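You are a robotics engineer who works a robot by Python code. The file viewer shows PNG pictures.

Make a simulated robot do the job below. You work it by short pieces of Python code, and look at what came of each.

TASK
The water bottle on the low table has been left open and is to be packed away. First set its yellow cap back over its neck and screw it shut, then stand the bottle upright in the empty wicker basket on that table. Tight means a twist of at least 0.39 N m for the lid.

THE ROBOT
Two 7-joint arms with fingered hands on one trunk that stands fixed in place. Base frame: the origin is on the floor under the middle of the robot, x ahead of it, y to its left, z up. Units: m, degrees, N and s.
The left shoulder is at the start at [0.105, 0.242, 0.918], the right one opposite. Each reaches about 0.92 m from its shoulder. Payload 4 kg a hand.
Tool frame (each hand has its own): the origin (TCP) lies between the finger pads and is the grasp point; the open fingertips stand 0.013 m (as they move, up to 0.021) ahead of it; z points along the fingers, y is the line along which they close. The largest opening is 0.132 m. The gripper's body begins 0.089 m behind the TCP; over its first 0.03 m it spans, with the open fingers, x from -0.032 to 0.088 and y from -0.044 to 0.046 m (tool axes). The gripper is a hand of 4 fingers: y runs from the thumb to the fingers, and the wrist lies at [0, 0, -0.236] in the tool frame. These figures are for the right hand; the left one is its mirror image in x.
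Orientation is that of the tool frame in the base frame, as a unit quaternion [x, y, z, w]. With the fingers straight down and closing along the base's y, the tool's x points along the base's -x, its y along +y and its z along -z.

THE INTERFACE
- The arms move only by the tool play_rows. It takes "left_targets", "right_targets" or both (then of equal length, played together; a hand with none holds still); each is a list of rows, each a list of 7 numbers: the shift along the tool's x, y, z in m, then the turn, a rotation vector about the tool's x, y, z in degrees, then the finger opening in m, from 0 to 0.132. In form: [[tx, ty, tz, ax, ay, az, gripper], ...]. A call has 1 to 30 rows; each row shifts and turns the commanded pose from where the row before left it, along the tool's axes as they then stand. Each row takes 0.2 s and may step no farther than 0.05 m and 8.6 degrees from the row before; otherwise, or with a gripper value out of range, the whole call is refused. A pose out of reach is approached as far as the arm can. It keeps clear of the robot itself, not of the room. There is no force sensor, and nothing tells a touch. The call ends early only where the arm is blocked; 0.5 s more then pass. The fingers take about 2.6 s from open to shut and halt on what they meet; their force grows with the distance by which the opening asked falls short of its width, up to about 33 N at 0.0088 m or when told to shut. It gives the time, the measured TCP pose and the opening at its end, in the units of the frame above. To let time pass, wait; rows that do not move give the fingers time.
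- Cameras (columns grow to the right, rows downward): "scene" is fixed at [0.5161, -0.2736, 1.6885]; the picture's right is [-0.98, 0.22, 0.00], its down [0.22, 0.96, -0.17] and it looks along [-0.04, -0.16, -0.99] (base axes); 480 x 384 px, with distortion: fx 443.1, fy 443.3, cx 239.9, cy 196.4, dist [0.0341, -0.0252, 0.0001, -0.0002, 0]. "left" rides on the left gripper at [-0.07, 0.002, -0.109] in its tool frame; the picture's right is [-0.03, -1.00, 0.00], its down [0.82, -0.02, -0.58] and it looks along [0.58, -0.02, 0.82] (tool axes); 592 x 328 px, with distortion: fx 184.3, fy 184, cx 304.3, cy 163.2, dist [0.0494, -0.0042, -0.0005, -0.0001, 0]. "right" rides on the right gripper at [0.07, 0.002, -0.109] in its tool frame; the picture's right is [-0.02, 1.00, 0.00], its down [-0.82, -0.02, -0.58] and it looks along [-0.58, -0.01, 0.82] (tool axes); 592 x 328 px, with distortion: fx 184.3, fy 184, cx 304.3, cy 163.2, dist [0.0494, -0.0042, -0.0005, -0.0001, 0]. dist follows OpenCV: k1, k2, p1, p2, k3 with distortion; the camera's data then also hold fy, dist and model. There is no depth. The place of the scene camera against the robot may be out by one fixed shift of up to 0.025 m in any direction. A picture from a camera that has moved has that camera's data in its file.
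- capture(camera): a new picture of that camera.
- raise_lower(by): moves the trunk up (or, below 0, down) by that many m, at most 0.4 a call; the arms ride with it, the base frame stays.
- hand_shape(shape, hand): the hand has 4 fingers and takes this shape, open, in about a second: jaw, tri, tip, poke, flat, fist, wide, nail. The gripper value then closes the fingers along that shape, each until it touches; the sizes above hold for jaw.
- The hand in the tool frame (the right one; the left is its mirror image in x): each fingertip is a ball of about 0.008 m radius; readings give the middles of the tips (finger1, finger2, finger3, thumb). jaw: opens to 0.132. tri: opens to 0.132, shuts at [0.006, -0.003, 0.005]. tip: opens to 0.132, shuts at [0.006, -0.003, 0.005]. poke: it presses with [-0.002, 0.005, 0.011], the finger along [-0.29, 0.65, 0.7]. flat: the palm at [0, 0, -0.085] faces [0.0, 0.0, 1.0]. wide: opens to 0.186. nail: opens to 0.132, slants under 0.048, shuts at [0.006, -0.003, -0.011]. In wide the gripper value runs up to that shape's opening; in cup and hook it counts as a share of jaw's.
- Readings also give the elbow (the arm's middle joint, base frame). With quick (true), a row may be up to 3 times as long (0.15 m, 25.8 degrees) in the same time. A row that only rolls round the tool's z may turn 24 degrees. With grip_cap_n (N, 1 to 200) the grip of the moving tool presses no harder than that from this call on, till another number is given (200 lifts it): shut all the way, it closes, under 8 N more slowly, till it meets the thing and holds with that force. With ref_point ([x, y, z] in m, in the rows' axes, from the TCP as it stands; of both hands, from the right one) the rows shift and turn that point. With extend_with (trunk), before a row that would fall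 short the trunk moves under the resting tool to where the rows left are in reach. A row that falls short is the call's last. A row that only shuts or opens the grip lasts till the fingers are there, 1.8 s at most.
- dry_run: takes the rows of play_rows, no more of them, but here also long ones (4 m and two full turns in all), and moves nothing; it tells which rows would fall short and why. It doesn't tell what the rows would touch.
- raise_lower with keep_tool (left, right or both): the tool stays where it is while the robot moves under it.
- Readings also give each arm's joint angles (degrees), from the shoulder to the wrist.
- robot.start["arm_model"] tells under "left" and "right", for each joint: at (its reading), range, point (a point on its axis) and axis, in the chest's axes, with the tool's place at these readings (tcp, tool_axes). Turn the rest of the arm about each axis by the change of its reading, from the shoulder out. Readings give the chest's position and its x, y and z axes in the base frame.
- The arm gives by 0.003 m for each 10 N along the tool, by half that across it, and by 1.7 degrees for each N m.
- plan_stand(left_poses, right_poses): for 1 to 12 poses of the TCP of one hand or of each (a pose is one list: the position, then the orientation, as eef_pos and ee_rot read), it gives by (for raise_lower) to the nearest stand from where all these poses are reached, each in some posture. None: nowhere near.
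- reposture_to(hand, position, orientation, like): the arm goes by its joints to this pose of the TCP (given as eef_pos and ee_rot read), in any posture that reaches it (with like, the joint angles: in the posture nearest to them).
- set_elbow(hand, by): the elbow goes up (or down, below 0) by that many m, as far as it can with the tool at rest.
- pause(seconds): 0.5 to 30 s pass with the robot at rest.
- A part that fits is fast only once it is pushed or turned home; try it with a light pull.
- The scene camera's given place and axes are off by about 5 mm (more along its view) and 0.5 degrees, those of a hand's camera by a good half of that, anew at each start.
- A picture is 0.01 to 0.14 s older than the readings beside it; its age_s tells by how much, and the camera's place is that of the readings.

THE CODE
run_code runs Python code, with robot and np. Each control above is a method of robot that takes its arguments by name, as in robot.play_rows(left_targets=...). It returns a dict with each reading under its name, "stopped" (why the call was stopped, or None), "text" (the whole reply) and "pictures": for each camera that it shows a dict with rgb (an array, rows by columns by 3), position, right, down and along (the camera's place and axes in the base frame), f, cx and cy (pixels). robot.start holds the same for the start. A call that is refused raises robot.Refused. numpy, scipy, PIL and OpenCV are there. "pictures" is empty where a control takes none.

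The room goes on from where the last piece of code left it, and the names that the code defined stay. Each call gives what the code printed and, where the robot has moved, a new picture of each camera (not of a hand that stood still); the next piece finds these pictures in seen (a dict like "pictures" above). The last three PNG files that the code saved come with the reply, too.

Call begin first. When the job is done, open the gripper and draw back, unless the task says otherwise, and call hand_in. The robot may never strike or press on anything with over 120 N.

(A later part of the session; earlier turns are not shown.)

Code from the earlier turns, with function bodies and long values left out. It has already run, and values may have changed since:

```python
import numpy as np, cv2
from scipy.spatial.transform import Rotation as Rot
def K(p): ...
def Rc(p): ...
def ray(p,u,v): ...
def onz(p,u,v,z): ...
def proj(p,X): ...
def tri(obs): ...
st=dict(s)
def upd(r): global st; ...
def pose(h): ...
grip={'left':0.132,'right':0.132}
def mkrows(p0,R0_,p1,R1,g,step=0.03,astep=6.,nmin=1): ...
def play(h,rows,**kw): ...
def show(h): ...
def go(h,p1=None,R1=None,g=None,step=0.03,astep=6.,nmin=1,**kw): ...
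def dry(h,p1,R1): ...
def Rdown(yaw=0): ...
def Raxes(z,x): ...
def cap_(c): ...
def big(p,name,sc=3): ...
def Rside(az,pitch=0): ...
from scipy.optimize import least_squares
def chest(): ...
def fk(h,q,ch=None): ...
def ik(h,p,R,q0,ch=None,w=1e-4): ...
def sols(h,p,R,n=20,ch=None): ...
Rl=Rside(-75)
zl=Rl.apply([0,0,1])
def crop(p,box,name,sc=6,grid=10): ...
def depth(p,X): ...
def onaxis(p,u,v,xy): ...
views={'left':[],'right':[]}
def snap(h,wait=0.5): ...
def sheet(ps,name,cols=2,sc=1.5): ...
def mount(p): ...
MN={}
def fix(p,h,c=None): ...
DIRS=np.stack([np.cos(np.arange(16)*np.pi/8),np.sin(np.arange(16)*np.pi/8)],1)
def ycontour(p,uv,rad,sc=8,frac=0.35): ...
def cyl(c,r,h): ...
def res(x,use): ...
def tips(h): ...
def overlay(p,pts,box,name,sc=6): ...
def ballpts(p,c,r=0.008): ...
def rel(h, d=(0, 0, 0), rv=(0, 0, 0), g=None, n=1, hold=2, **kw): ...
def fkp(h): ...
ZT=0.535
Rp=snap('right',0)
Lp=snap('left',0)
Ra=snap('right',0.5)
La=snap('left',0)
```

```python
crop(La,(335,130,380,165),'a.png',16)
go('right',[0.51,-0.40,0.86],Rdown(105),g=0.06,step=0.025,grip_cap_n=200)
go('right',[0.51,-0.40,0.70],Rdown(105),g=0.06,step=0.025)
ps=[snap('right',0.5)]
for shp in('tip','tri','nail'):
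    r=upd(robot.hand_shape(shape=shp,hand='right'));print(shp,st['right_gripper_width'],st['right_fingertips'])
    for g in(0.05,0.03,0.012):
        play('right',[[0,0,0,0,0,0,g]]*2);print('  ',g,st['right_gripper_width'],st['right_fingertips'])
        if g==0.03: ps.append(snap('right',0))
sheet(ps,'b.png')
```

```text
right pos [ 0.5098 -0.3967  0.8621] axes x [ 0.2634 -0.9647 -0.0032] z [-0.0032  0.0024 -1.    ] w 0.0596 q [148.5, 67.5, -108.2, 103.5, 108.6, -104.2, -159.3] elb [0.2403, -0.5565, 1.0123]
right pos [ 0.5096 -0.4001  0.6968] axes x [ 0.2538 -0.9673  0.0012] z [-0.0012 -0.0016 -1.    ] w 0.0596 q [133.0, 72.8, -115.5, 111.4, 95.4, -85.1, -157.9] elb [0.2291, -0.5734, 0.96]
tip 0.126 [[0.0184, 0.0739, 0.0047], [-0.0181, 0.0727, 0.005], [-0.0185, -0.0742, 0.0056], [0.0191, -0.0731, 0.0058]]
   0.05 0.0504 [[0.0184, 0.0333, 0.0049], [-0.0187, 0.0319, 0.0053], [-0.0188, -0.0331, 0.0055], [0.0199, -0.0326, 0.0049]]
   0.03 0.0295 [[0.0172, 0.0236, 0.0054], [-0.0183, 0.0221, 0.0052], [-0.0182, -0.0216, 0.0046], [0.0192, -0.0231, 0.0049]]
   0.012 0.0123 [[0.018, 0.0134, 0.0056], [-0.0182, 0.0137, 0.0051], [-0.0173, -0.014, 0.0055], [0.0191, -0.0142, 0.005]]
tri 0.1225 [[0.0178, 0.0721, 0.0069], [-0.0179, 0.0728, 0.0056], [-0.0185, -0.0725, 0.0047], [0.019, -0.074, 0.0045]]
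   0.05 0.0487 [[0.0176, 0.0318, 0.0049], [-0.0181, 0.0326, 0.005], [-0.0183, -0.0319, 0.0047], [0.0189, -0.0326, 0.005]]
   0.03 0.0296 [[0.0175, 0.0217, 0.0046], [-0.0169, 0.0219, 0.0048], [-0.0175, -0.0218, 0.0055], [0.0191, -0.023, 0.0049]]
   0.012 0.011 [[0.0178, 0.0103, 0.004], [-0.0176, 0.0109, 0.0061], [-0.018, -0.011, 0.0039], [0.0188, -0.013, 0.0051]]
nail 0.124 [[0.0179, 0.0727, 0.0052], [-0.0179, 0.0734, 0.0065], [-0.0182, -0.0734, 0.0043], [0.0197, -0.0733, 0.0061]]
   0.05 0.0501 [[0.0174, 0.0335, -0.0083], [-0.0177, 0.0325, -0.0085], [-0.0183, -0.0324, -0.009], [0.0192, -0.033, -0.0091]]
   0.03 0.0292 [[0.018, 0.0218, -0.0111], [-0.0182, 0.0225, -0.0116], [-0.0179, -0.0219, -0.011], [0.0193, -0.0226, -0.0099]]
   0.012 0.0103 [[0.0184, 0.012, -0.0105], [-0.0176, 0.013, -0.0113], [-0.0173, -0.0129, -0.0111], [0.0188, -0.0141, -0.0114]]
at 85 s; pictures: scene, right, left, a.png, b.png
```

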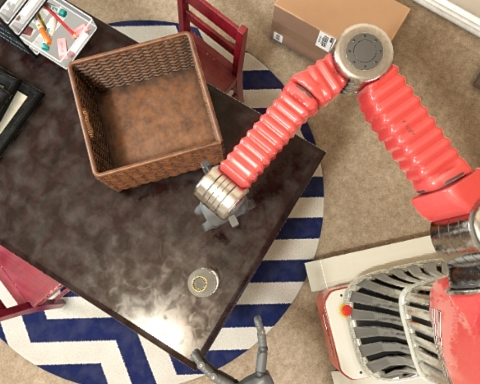

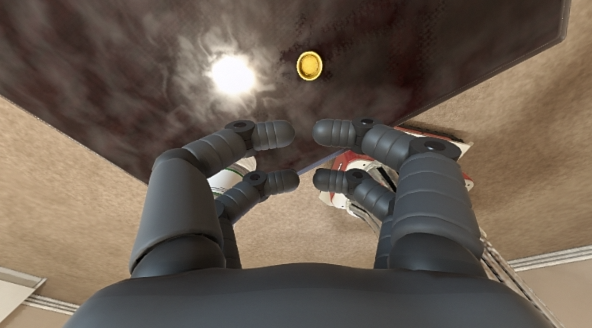

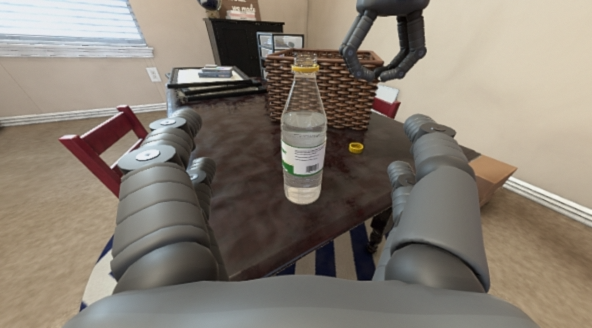

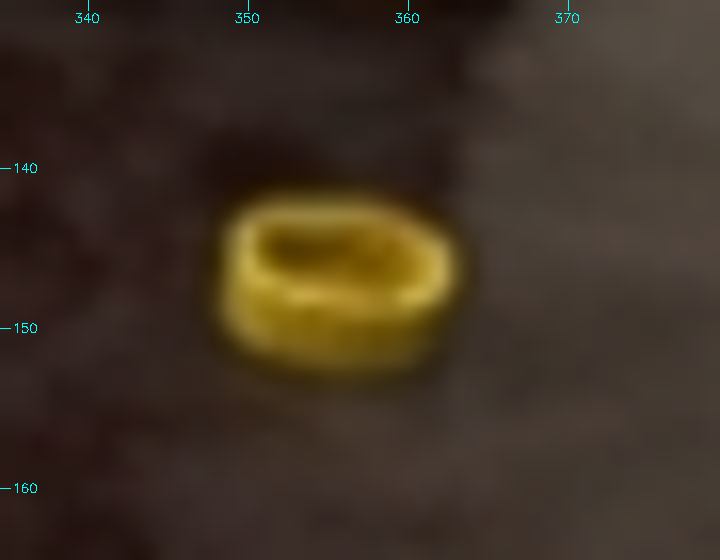

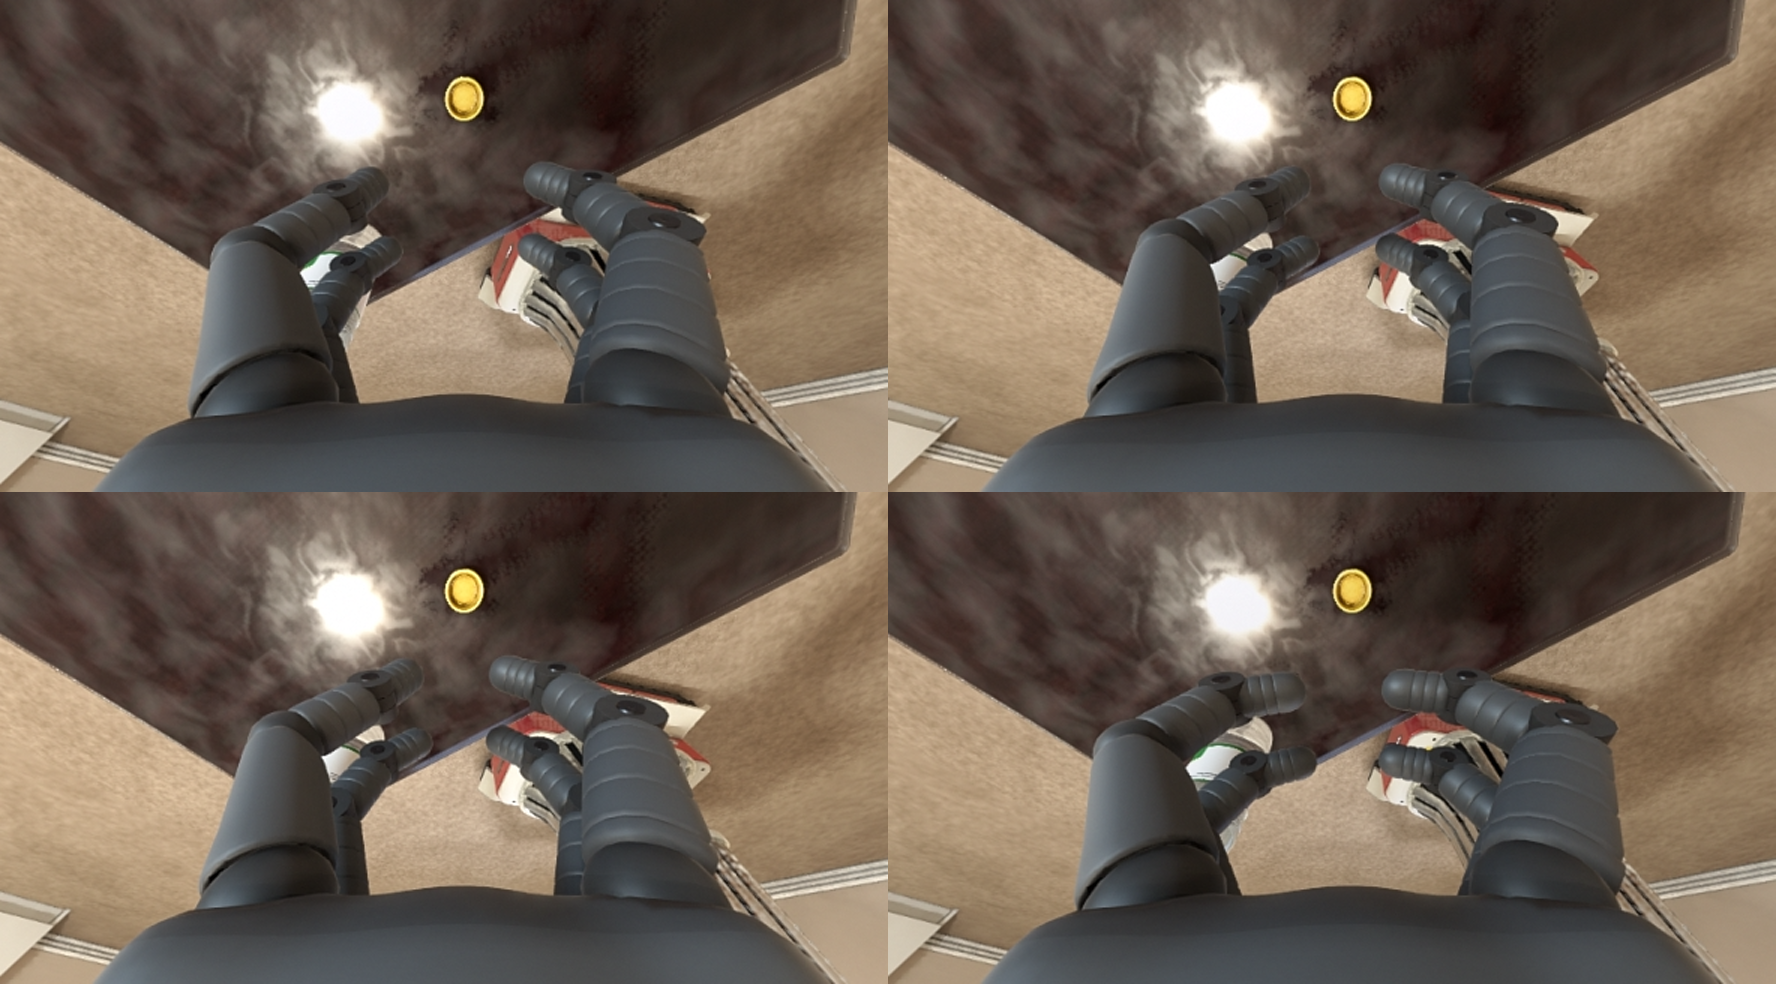

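```python
upd(robot.hand_shape(shape='jaw',hand='right'));grip['right']=0.05
play('right',[[0,0,0,0,0,0,0.05]]*2)
V=views['right'];print(len(V))
ms=[mount(p) for p in V]
MN['right']=(np.mean([m[0] for m in ms],0),Rot.from_matrix([m[1] for m in ms]).mean());print(MN['right'][0],np.std([m[0] for m in ms],0))
def toolcam(h,x,p):
    q=dict(p);q['position']=MN[h][0]+x[:3];Rn=(MN[h][1]*Rot.from_rotvec(x[3:6])).as_matrix();q['right'],q['down'],q['along']=Rn.T;return q
def toolpose(p,h):
    Rt=Rot.from_matrix(Rc(p))*MN[h][1].inv(); Pt=p['position']-Rt.apply(MN[h][0])
    return (Pt+p['tp'])/2,Rot.concatenate([Rt,p['tR']]).mean()
def wcam(p,h,x=None):
    x=CAL[h] if x is None else x
    q=toolcam(h,x,p);P,R=toolpose(p,h);q['position']=P+R.apply(q['position'])
    for k in('right','down','along'):q[k]=R.apply(q[k])
    return q
tipT=np.array([[0.018,0.0285,0.005],[-0.018,0.0285,0.005],[-0.018,-0.0285,0.005],[0.019,-0.0285,0.005]])
tipU=np.array([[347.6,120.5],[342.6,165.5],[268.75,166.9],[261.75,123.0]])
idx=[0,3,5,6,7,8,9,11,12,13,14,15,16]
ob={}
for i in idx:
    p=V[i];uv=proj(fix(p,'right'),[0.53,-0.3885,0.538])[0];c=ycontour(p,uv,30);ob[i]=(c@DIRS.T).max(0)
def res(x):
    out=[]
    for i in idx:
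        uv=proj(wcam(V[i],'right',x[5:11]),cyl(x[:3],x[3],x[4]));out.append(((uv@DIRS.T).max(0)+x[11]-ob[i])/2.5)
    return np.r_[np.concatenate(out),x[5:8]/0.003*.5,x[8:11]/0.005*.5,(x[4]-0.012)/0.002,(x[2]-x[4]-0.535)/0.0007,(proj(toolcam('right',x[5:11],V[0]),tipT)-tipU).ravel()]
o=least_squares(res,np.r_[0.53,-0.389,0.547,0.015,0.012,np.zeros(7)],x_scale=0.001,loss='soft_l1')
print(o.x,np.degrees(o.x[8:11]));print(np.sqrt((o.fun[:16*len(idx)].reshape(-1,16)**2).mean(1))*2.5,o.fun[-9:])
CAL={'right':o.x[5:11],'left':np.zeros(6)};RC,HC,BI=o.x[3],o.x[4],o.x[11]
def fitcap(p,h,guess,rad=26,name=None):
    q=wcam(p,h);uv=proj(q,guess)[0];c=ycontour(p,uv,rad);sup=(c@DIRS.T).max(0)
    f=lambda x:(proj(q,cyl(np.r_[x[:2],ZT+HC],RC,HC))@DIRS.T).max(0)+x[2]-sup
    oo=least_squares(f,np.r_[guess[:2],0],x_scale=[.001,.001,1],loss='soft_l1');return np.r_[oo.x[:2],ZT+HC],oo.x[2],np.abs(oo.fun).max()
Rb=snap('right');g0=onz(wcam(Rb,'right'),309.5,66,0.545);print(g0,fitcap(Rb,'right',g0))
```

```text
24
[ 0.0698  0.0021 -0.1078] [0.0008 0.0009 0.0006]
[ 0.5306 -0.3887  0.5452  0.0155  0.0106 -0.0025 -0.0008 -0.003  -0.0044
  0.0001  0.0038  0.5068] [-0.2539  0.0042  0.2165]
[0.881  0.5345 0.4365 0.414  0.6003 0.5146 0.5389 0.3125 0.5766 0.3513
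 0.531  1.0811 0.8934] [-0.5674 -0.3217  0.5762 -0.3855 -0.5115  0.3109 -0.1352 -0.6022 -0.9516]
[ 0.5094 -0.4318  0.545 ] (array([ 0.5096, -0.4314,  0.5456]), np.float64(0.6897179540069873), np.float64(0.41807999492141334))
at 89 s; pictures: scene, right
```

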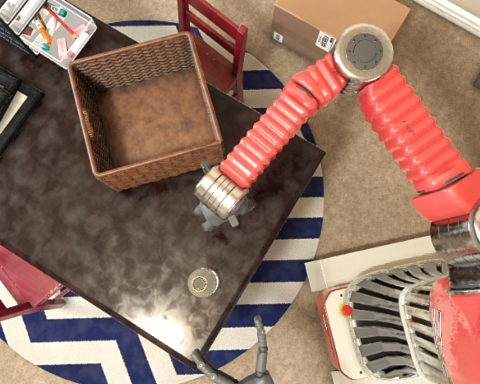

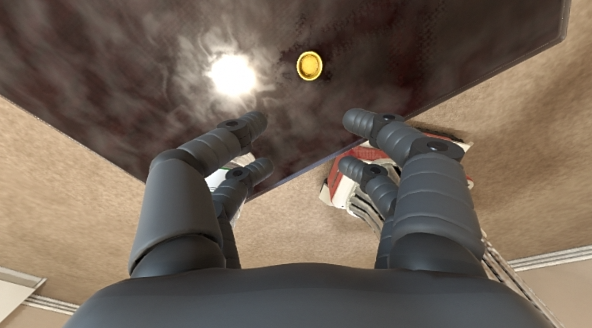

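```python
C=np.array([0.5096,-0.4314,ZT])
def Rt(az,t):
    a,t=np.radians([az,t]);return Raxes([np.sin(t)*np.cos(a),np.sin(t)*np.sin(a),-np.cos(t)],[np.cos(t)*np.cos(a),np.cos(t)*np.sin(a),np.sin(t)])
PL=np.array([-0.018,0,0.005]);PU=np.array([0.0185,0,0.005])
for az in(-20,0,20,40):
    print('az',az)
    q,e=ik('right',C+[0,0,0.1],Rt(az,0),np.array([120,66,-120,105,88,-67,127-az]))
    for t in(0,-20,-35,0,20,40,55,65,72):
        R=Rt(az,t);p=C+[0,0,0.009]-R.apply(PL);q,e=ik('right',p,R,q);pts=fk('right',q)[2]
        if t in(0,-35,40,72):print(t,q.round(0),round(e,4),'elb',pts[3].round(2),'wr',pts[5].round(2))
R=Rt(0,72)
for m,q,e in sols('right',C+[0,0,0.009]-R.apply(PL),R,20)[:8]: print(round(m),q.round(0),e)
```

```text
az -20
0 [ 116.   69. -121.  100.   88.  -65.  141.] 0.0 elb [ 0.26 -0.56  0.92] wr [ 0.53 -0.44  0.79]
-35 [ 103.   48. -117.   56.  119.  -94.  113.] 0.0 elb [ 0.36 -0.48  0.88] wr [ 0.65 -0.48  0.73]
0 [ 103.   71. -105.  100.   84.  -70.  141.] 0.0 elb [ 0.25 -0.57  0.9 ] wr [ 0.53 -0.44  0.79]
40 [ 29.  80. -39. 128.  22. -63. 172.] 0.0 elb [ 0.14 -0.59  0.84] wr [ 0.38 -0.38  0.74]
72 [-11.  45.  -5. 126. -35. -49. 171.] 0.0 elb [ 0.01 -0.49  0.69] wr [ 0.3  -0.35  0.64]
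az 0
0 [ 116.   68. -121.  101.   88.  -65.  122.] 0.0 elb [ 0.26 -0.56  0.92] wr [ 0.53 -0.43  0.79]
-35 [ 105.   44. -119.   60.  112.  -95.  102.] 0.0 elb [ 0.38 -0.47  0.88] wr [ 0.66 -0.43  0.73]
0 [ 109.   70. -111.  101.   86.  -68.  122.] 0.0 elb [ 0.25 -0.56  0.91] wr [ 0.53 -0.43  0.79]
40 [ 101.   89. -116.  125.   25.  -38.  160.] 0.0 elb [ 0.14 -0.6   0.9 ] wr [ 0.37 -0.43  0.74]
72 [ 131.  113. -147.  128.  -14.  -20.  172.] 0.0738 elb [-0.   -0.57  0.85] wr [ 0.28 -0.47  0.71]
az 20
0 [ 116.   68. -121.  101.   88.  -65.  103.] 0.0 elb [ 0.26 -0.56  0.92] wr [ 0.53 -0.43  0.79]
-35 [ 108.   42. -123.   69.  104.  -93.   93.] 0.0 elb [ 0.38 -0.46  0.9 ] wr [ 0.65 -0.38  0.73]
0 [ 111.   69. -115.  101.   86.  -67.  103.] 0.0 elb [ 0.26 -0.56  0.91] wr [ 0.53 -0.43  0.79]
40 [ 102.   92. -115.  118.   56.  -23.  114.] 0.0 elb [ 0.12 -0.6   0.91] wr [ 0.38 -0.48  0.74]
72 [ 111.   90. -147.  111.   87.   34.   74.] 0.0 elb [ 0.12 -0.6   0.9 ] wr [ 0.3  -0.51  0.64]
az 40
0 [ 115.   68. -120.  102.   87.  -66.   84.] 0.0 elb [ 0.26 -0.56  0.92] wr [ 0.52 -0.42  0.79]
-35 [ 111.   42. -127.   79.   96.  -90.   85.] 0.0 elb [ 0.38 -0.46  0.91] wr [ 0.63 -0.33  0.73]
0 [ 114.   69. -119.  102.   86.  -66.   84.] 0.0 elb [ 0.26 -0.56  0.92] wr [ 0.52 -0.42  0.79]
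40 [ 108.   91. -119.  109.  108.  -25.   49.] 0.0 elb [ 0.13 -0.6   0.9 ] wr [ 0.4  -0.52  0.74]
72 [ 134.  107. -147.  107.  164.  -27.  -16.] 0.0538 elb [ 0.04 -0.59  0.86] wr [ 0.32 -0.57  0.7 ]
23 [  -8.   14.   26.  121. -130.   31. -117.] [-0.0282 -0.3411  0.6066]
23 [  -9.   16.   25.  121. -132.   29. -113.] [-0.0322 -0.3542  0.6127]
23 [   2.   84.  -37.  121.  -55.  -47. -141.] [ 0.1119 -0.5925  0.8622]
22 [  32.   86.  -70.  122.  -55.  -50. -139.] [ 0.1268 -0.5935  0.8722]
22 [-23.  64.   0. 122. 132.  29.  16.] [ 0.0248 -0.5611  0.786 ]
22 [-12.  21.  22. 122.  43. -25.  76.] [-0.0384 -0.3821  0.6273]
22 [ -9.  16.  25. 122.  49. -30.  65.] [-0.0311 -0.3504  0.6109]
22 [ -9.  16.  25. 122.  49. -30.  65.] [-0.0311 -0.3502  0.6108]
at 89 s; pictures: none, as the robot has not moved
```

```python
go('right',[0.49,-0.41,0.70],Rdown(0),g=0.046,astep=8)
go('right',[0.49,-0.41,0.70],Rdown(-90),astep=8)
go('right',[0.49,-0.42,0.68],Rt(15,0),astep=8)
def pathrows(h,wps,g=None,step=0.03,astep=6.):
    p,R=pose(h);rows=[]
    for p1,R1 in wps:
        rows+=mkrows(p,R,p1,R1,grip[h] if g is None else g,step,astep);p,R=np.array(p1),R1
    return rows
for az in(5,10,15,20):
    R=Rt(az,72);R2=Rt(az,-35)
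    rows=pathrows('right',[(C+[0,0,0.05]-R.apply(PL),R),(C+[0,0,0.009]-R.apply(PL),R),(C+[0,0,0.03]-R2.apply(PU),R2)],step=0.05,astep=8.5)
    print(az,len(rows),robot.dry_run(right_targets=rows)['text'])
```

```text
right pos [ 0.4897 -0.413   0.7009] axes x [-1.     0.002  0.   ] z [ 0.  0. -1.] w 0.0462 q [134.8, 76.9, -115.3, 114.6, 94.9, -87.2, -53.6] elb [0.2065, -0.582, 0.952]
right pos [ 0.4926 -0.4098  0.701 ] axes x [-0.0014  1.     -0.0014] z [-0.0014 -0.0014 -1.    ] w 0.0462 q [135.7, 76.2, -116.5, 114.5, 95.1, -86.8, 36.7] elb [0.2091, -0.5801, 0.9545]
right pos [ 0.4877 -0.4199  0.6782] axes x [ 0.9662  0.2577 -0.0003] z [ 0.0003 -0.002  -1.    ] w 0.0462 q [134.5, 77.7, -118.4, 114.6, 93.1, -84.3, 110.5] elb [0.203, -0.5833, 0.9502]
5 23 right hand would fall short: row 9, 10 (row 9: joint 3, 7 at its end (1 is at the shoulder); short by 0.009 m and 8.0 degrees; another posture of the arm reaches the last pose; with extend_with the robot looks for a place from which the rows are in reach)
right fingertips at the last pose, as now bent (base frame): [[0.512, -0.461, 0.566], [0.483, -0.464, 0.587], [0.477, -0.402, 0.587], [0.508, -0.399, 0.566]]
10 23 right hand would fall short: row 9, 10 (row 9: joint 3, 7 at its end (1 is at the shoulder); short by 0.009 m and 8.0 degrees; another posture of the arm reaches the last pose; with extend_with the robot looks for a place from which the rows are in reach)
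right fingertips at the last pose, as now bent (base frame): [[0.515, -0.461, 0.566], [0.486, -0.466, 0.587], [0.475, -0.405, 0.587], [0.505, -0.4, 0.566]]
15 23 right hand would fall short: row 9, 10 (row 9: joint 3 at its end (1 is at the shoulder); short by 0.009 m and 8.0 degrees; another posture of the arm reaches the last pose; with extend_with the robot looks for a place from which the rows are in reach)
right fingertips at the last pose, as now bent (base frame): [[0.517, -0.461, 0.566], [0.489, -0.468, 0.587], [0.473, -0.408, 0.587], [0.502, -0.4, 0.566]]
20 23 every row is in reach
right fingertips at the last pose, as now bent (base frame): [[0.52, -0.46, 0.566], [0.492, -0.47, 0.587], [0.471, -0.412, 0.587], [0.5, -0.401, 0.566]]
at 98 s; pictures: scene, right, left
```

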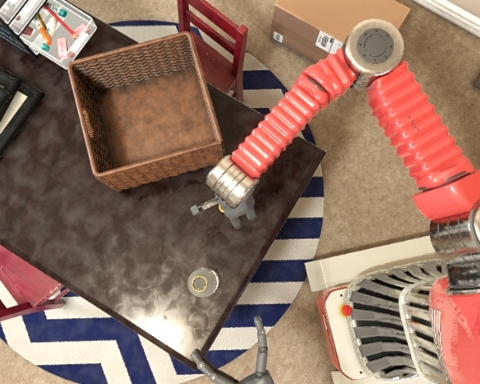

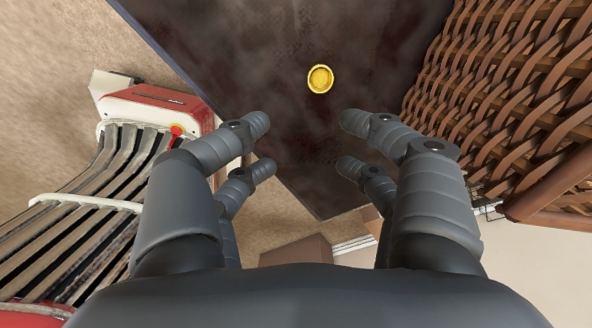

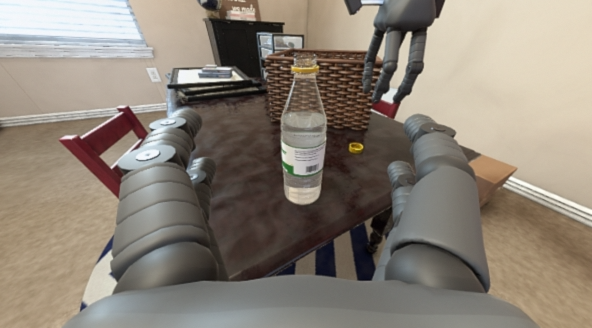

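```python
print(fitcap(snap('right'),'right',C+[0,0,0.01],30))
go('left',[0.47,-0.13,0.66],Rl,g=0.06,step=0.02)
dry('left',[0.475,-0.23,0.60],Rl)
go('left',[0.475,-0.23,0.60],Rl,step=0.02)
AZ=20
R=Rt(AZ,72)
go('right',C+[0,0,0.055]-R.apply(PL),R,astep=4)
Rb=snap('right');Lb=snap('left',0);show('right')
print(fitcap(Rb,'right',C+[0,0,0.01],34))
big(Lb,'a.png');big(Rb,'b.png')
```

```text
(array([ 0.5098, -0.4334,  0.5456]), np.float64(0.9244675445123648), np.float64(0.32001853671073377))
left pos [ 0.4702 -0.1283  0.66  ] axes x [-0.0006 -0.0031 -1.    ] z [ 0.2607 -0.9654  0.0028] w 0.0623 q [57.0, 32.8, -75.9, 114.1, -138.8, 1.5, -87.1] elb [0.302, 0.4072, 0.6743]
3 every row is in reach
left fingertips at the last pose, as now bent (base frame): [[0.51, -0.228, 0.616], [0.51, -0.228, 0.58], [0.442, -0.245, 0.58], [0.436, -0.247, 0.616]]
left pos [ 0.4751 -0.2332  0.5982] axes x [ 0.0006  0.0031 -1.    ] z [ 0.2568 -0.9664 -0.0028] w 0.0593 q [54.7, 15.1, -79.0, 94.8, -141.6, -1.8, -91.3] elb [0.3126, 0.3075, 0.6368]
right pos [ 0.5123 -0.4295  0.6092] axes x [0.2884 0.103  0.952 ] z [ 0.8952  0.3237 -0.3062] w 0.0462 q [124.5, 104.0, -146.0, 118.3, 78.8, 16.2, 77.0] elb [0.0479, -0.588, 0.8733]
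right pos [ 0.5123 -0.4294  0.609 ] axes x [0.2914 0.1019 0.9512] z [ 0.8949  0.3224 -0.3086] w 0.0462 q [124.6, 104.1, -146.0, 118.4, 78.7, 16.0, 77.0] elb [0.0472, -0.5915, 0.8781]
(array([ 0.512 , -0.4322,  0.5456]), np.float64(-0.23534824412740532), np.float64(1.0266751080276038))
at 106 s; pictures: scene, right, left, a.png, b.png
```

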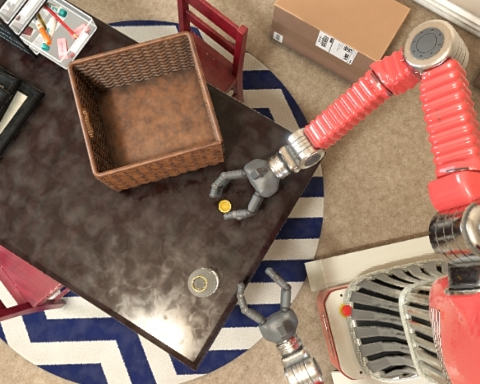

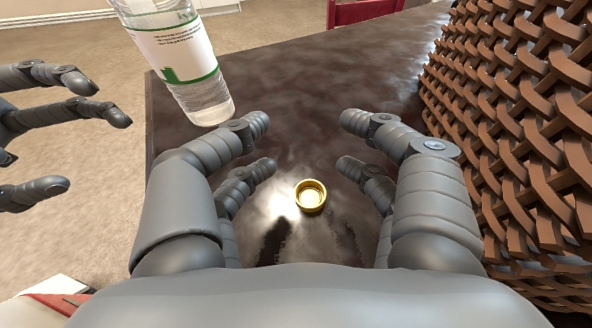

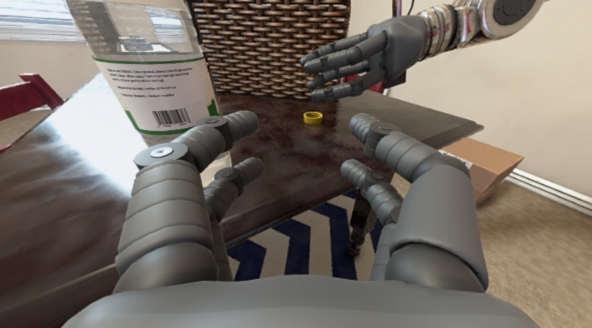

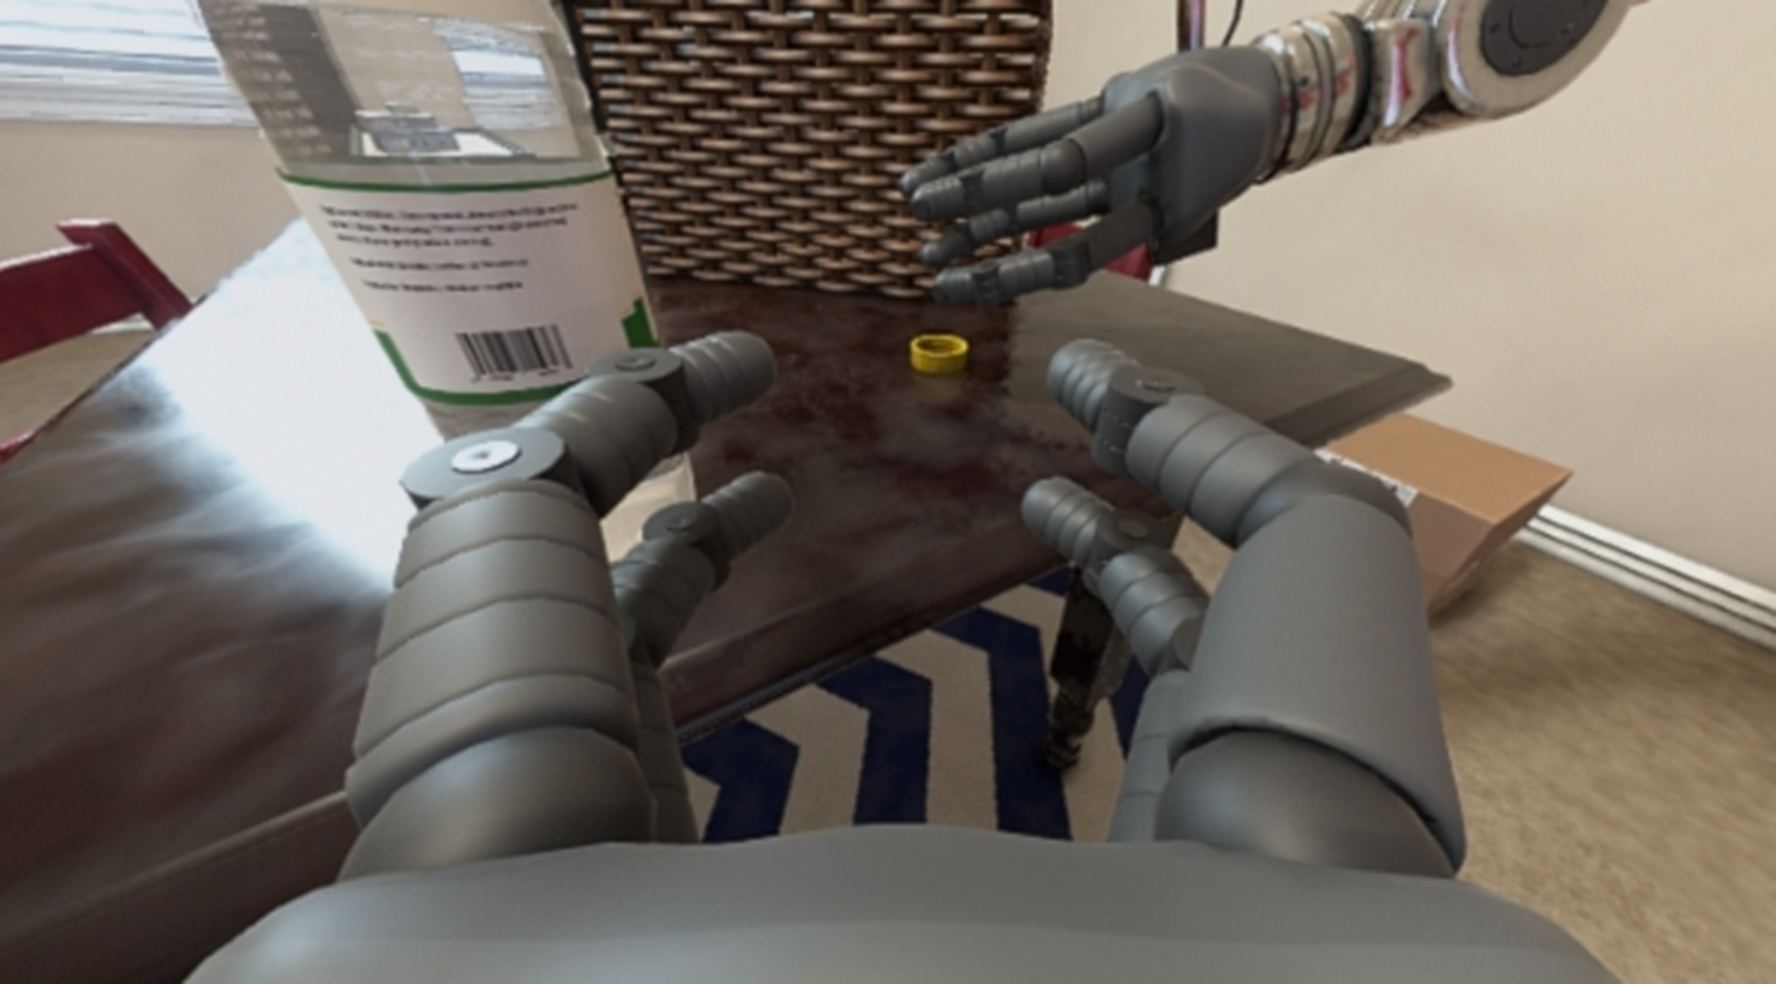

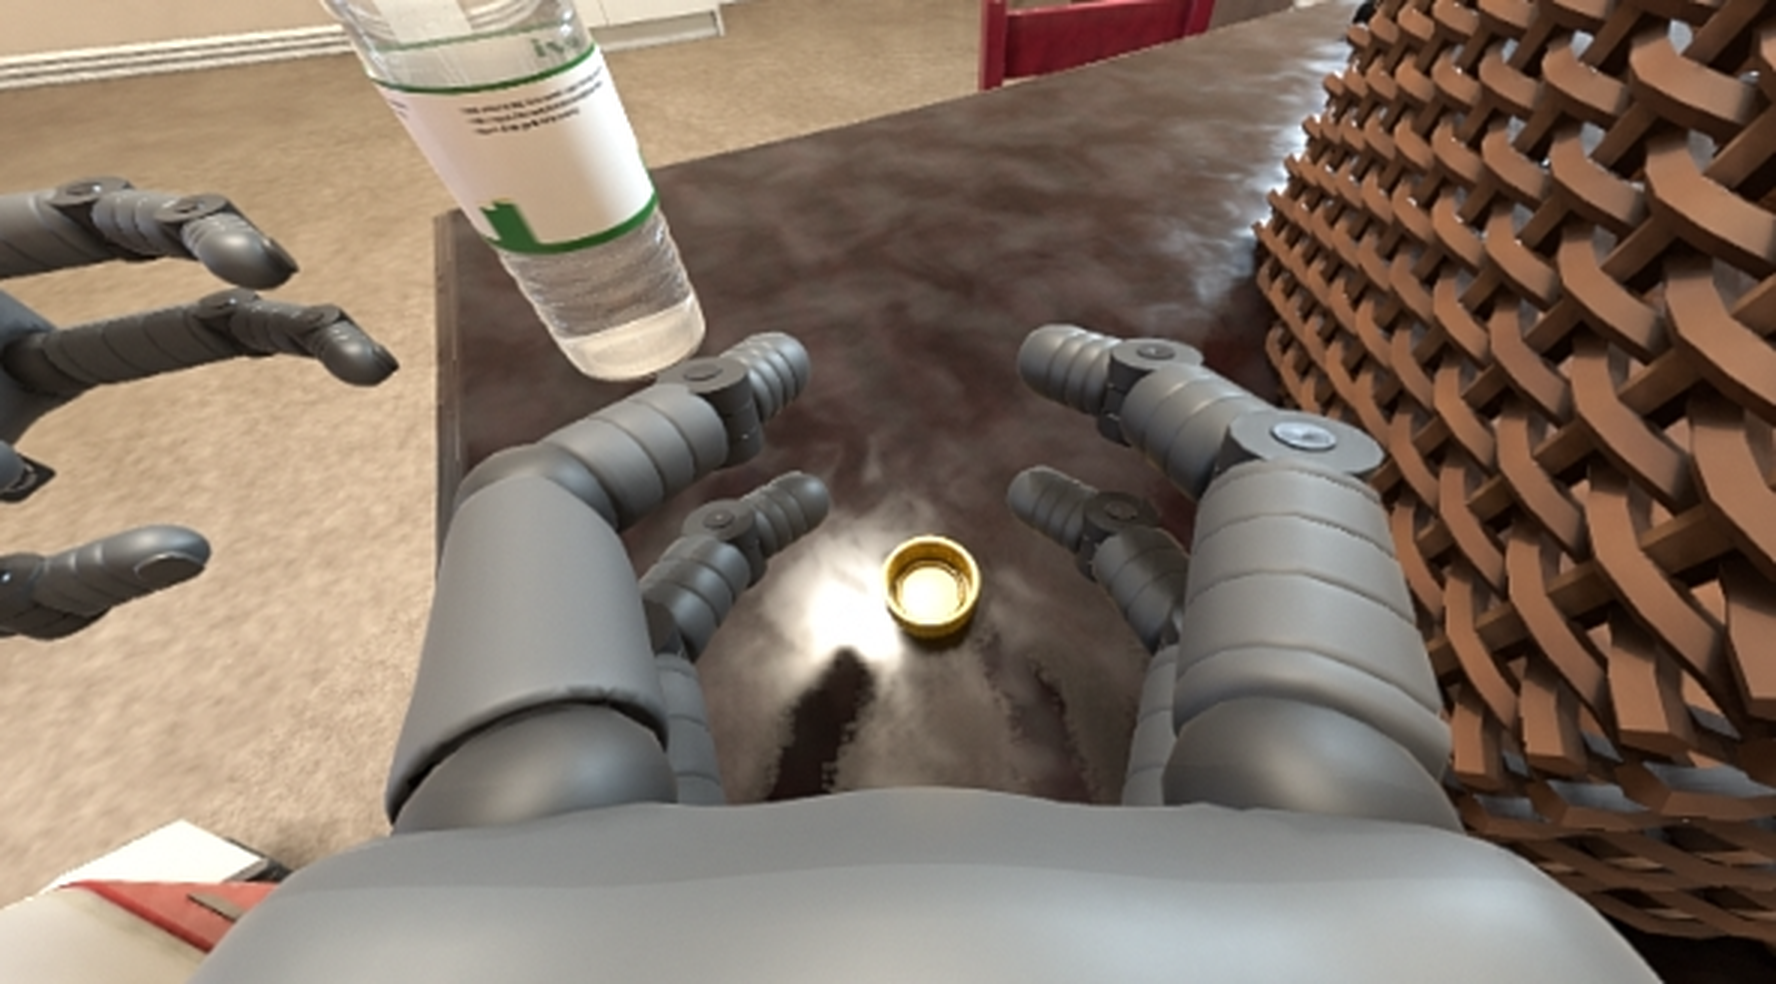

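```python
def pinchpt(h,PP):
    P,R=pose(h);return P+R.apply(PP)
C=np.array([0.511,-0.4325,ZT])
rel('right',C+[0,0,0.014]-pinchpt('right',PL),g=0.042,n=5,hold=4)
Rb=snap('right',0);Lb=snap('left',0)
print(pinchpt('right',PL),fkp('right')[0],fitcap(Rb,'right',C+[0,0,0.01],34),st['right_fingertips'])
q=wcam(Rb,'right')
overlay(q,np.vstack([ballpts(q,c) for c in tips('right')]+[cyl(C+[0,0,HC],RC,HC)]),(230,100,380,210),'a.png',8)
crop(Lb,(280,70,410,140),'b.png',12)
```

```text
right pos [ 0.5096 -0.4341  0.5682] axes x [0.291  0.1034 0.9511] z [ 0.8944  0.3235 -0.3088] w 0.0417 q [114.7, 93.7, -147.6, 112.7, 84.5, 30.3, 74.8] elb [0.1034, -0.5966, 0.8908]
[ 0.5088 -0.4343  0.5495] [ 0.5102 -0.4334  0.5696] (array([ 0.5123, -0.4324,  0.5456]), np.float64(-0.41740734642793487), np.float64(1.7110303227100871)) [[0.0176, 0.0281, 0.005], [-0.0174, 0.029, 0.005], [-0.0178, -0.0301, 0.0046], [0.0188, -0.0295, 0.0052]]
at 109 s; pictures: scene, right, a.png, b.png
```

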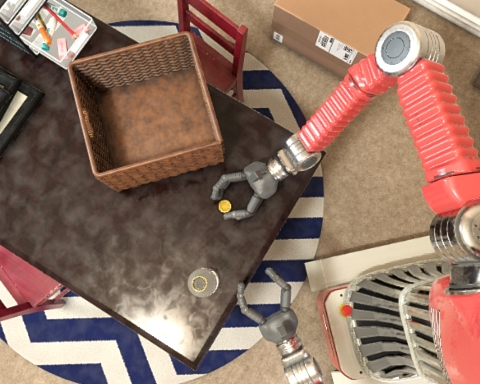

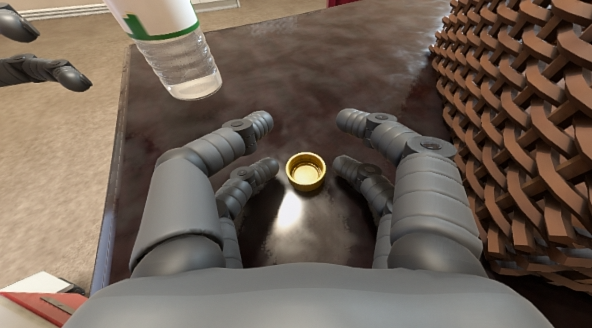

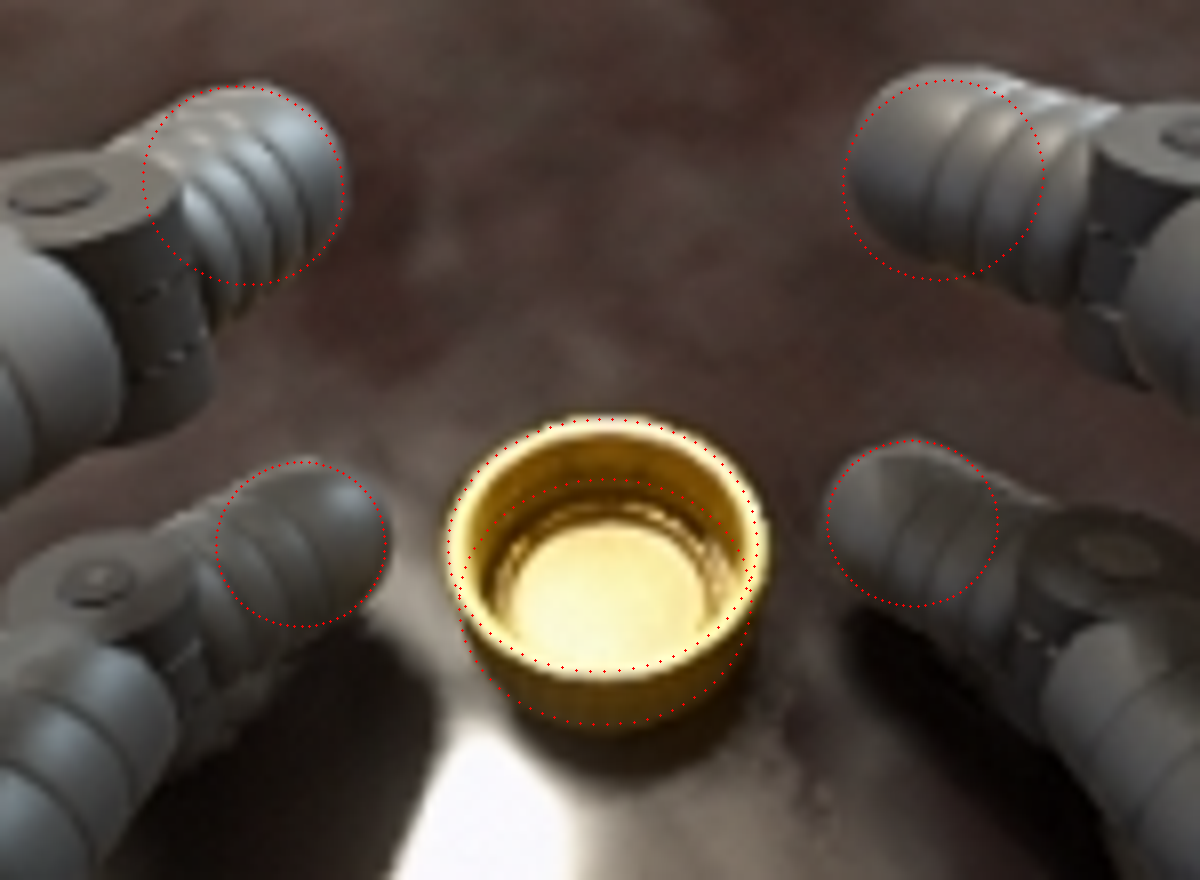

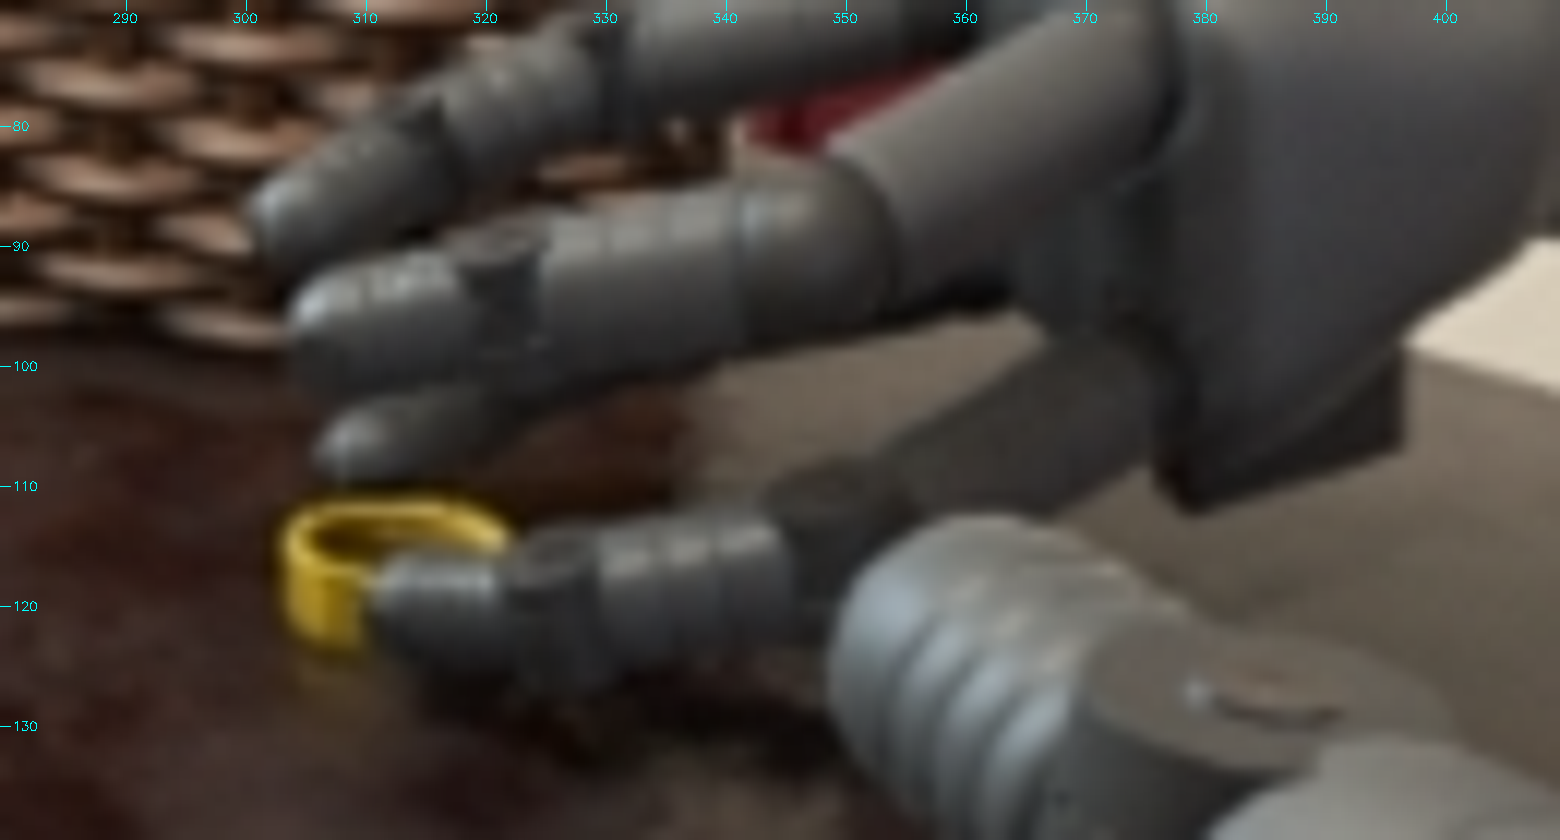

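```python
u=np.array([np.cos(np.radians(AZ)),np.sin(np.radians(AZ)),0]);w=np.array([-u[1],u[0],0])
rel('right',0.001*u+[0,0,-0.004],n=2,hold=4);print(pinchpt('right',PL),fkp('right')[0])
for i in range(2):
    rel('right',[0,0,-0.001],n=1,hold=3);print(pinchpt('right',PL),fkp('right')[0])
Rb=snap('right',0);Lb=snap('left',0)
q=wcam(Rb,'right')
overlay(q,np.vstack([ballpts(q,c) for c in tips('right')]+[cyl(C+[0,0,0.012],RC,0.012)]),(230,100,380,210),'a.png',8)
crop(Lb,(280,70,410,140),'b.png',12)
```

```text
right pos [ 0.5114 -0.4342  0.5633] axes x [0.2914 0.1019 0.9512] z [ 0.8949  0.3224 -0.3086] w 0.0417 q [113.8, 92.5, -147.8, 112.1, 85.1, 31.8, 74.7] elb [0.1101, -0.5953, 0.8937]
[ 0.5106 -0.4344  0.5446] [ 0.511  -0.4328  0.5659]
right pos [ 0.511  -0.4334  0.5628] axes x [0.291  0.1034 0.9511] z [ 0.8944  0.3235 -0.3088] w 0.0417 q [113.5, 92.3, -147.8, 111.9, 85.2, 32.1, 74.6] elb [0.1108, -0.5939, 0.8923]
[ 0.5102 -0.4336  0.5441] [ 0.5106 -0.4337  0.5644]
right pos [ 0.511  -0.4336  0.5614] axes x [0.2914 0.1019 0.9512] z [ 0.8949  0.3224 -0.3086] w 0.0417 q [113.2, 91.9, -147.8, 111.7, 85.4, 32.5, 74.6] elb [0.1109, -0.5952, 0.8902]
[ 0.5102 -0.4338  0.5427] [ 0.5111 -0.4334  0.5632]
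at 112 s; pictures: scene, right, a.png, b.png
```

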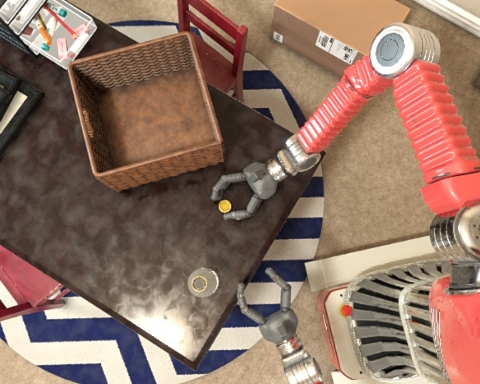

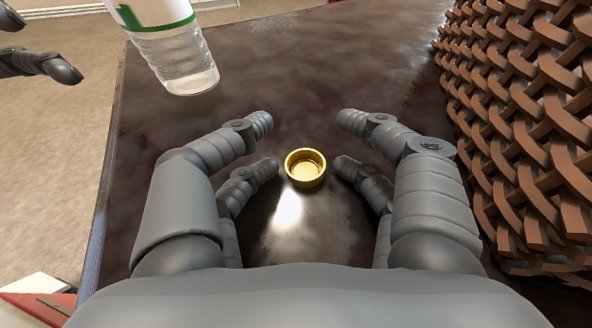

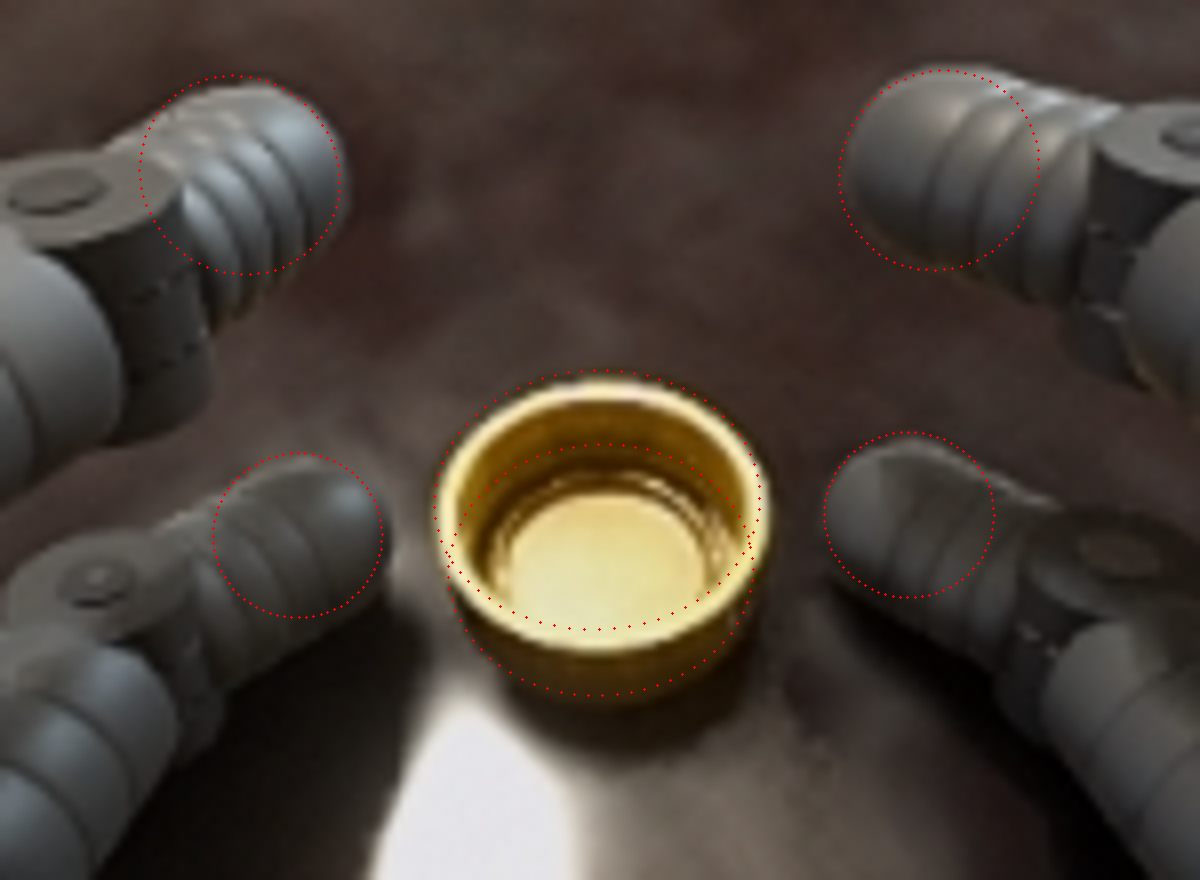

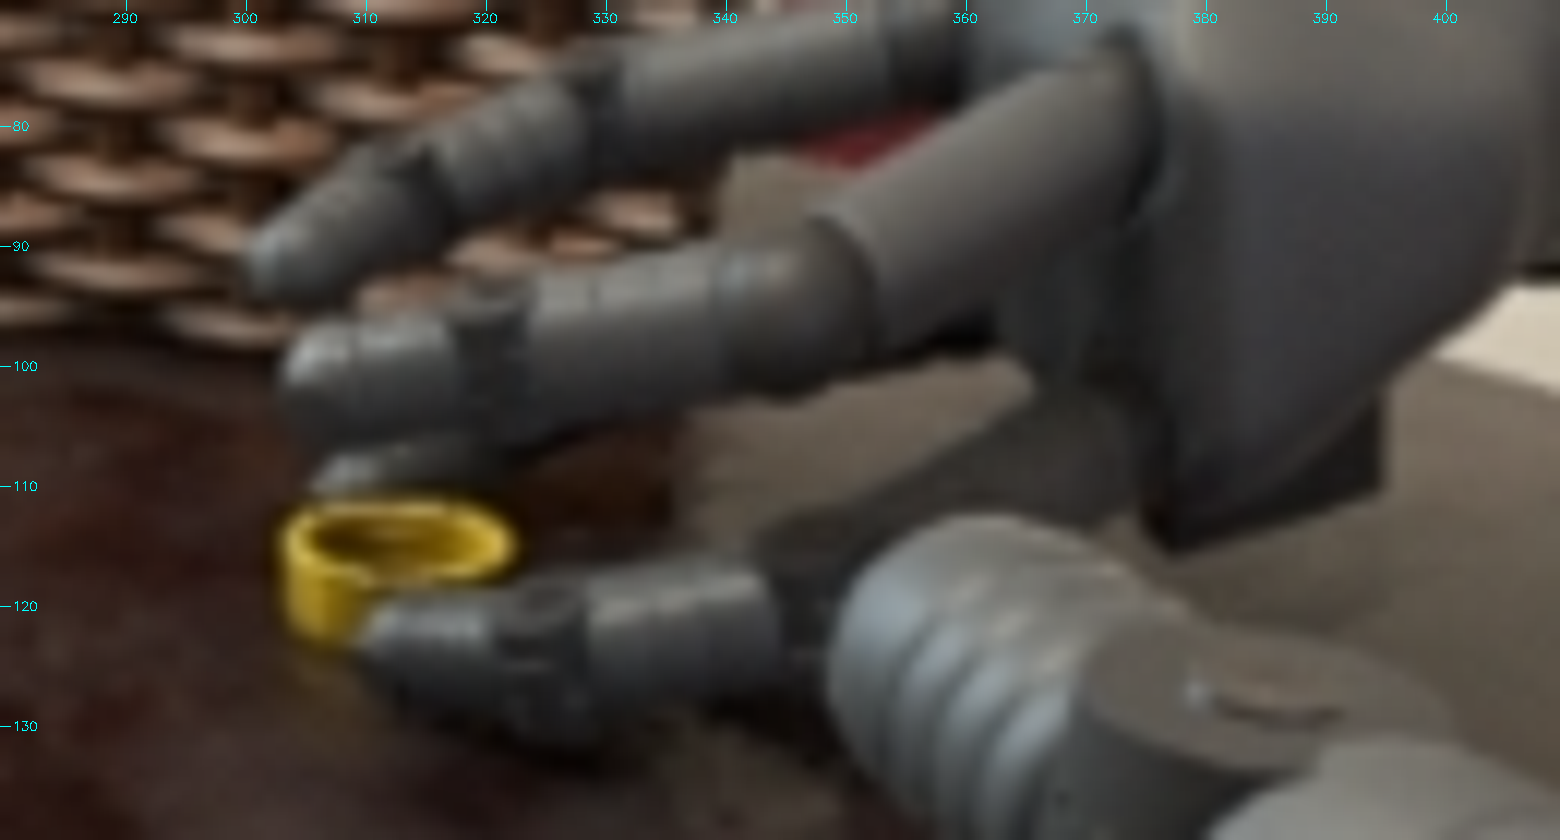

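```python
grip['right']=0.024
play('right',[[0,0,0,0,0,0,0.024]]*2,grip_cap_n=4);show('right');print(st['right_fingertips'])
Ra=snap('right',0)
rel('right',[0,0,0.008],n=2,hold=2);print(st['right_fingertips'])
Rb=snap('right',0);Lb=snap('left',0)
crop(Ra,(250,100,360,200),'a.png',7);crop(Rb,(250,100,360,200),'b.png',7)
crop(Lb,(280,70,410,140),'c.png',10)
```

```text
right pos [ 0.5111 -0.4335  0.5615] axes x [0.2914 0.1019 0.9512] z [ 0.8949  0.3224 -0.3086] w 0.0248 q [113.2, 91.9, -147.8, 111.7, 85.4, 32.5, 74.6] elb [0.1109, -0.5952, 0.8902]
[[0.0175, 0.0182, 0.0051], [-0.0193, 0.0215, 0.0066], [-0.0181, -0.0234, 0.0056], [0.0197, -0.0185, 0.0042]]
right pos [ 0.5103 -0.433   0.5687] axes x [0.2914 0.1019 0.9512] z [ 0.8949  0.3224 -0.3086] w 0.0245 q [113.6, 93.9, -146.3, 112.8, 84.4, 30.1, 74.9] elb [0.1017, -0.5937, 0.8899]
[[0.018, 0.0193, 0.0049], [-0.0171, 0.0214, 0.0058], [-0.0181, -0.0211, 0.0062], [0.0194, -0.0198, 0.0052]]
at 115 s; pictures: scene, right, a.png, b.png, c.png
```

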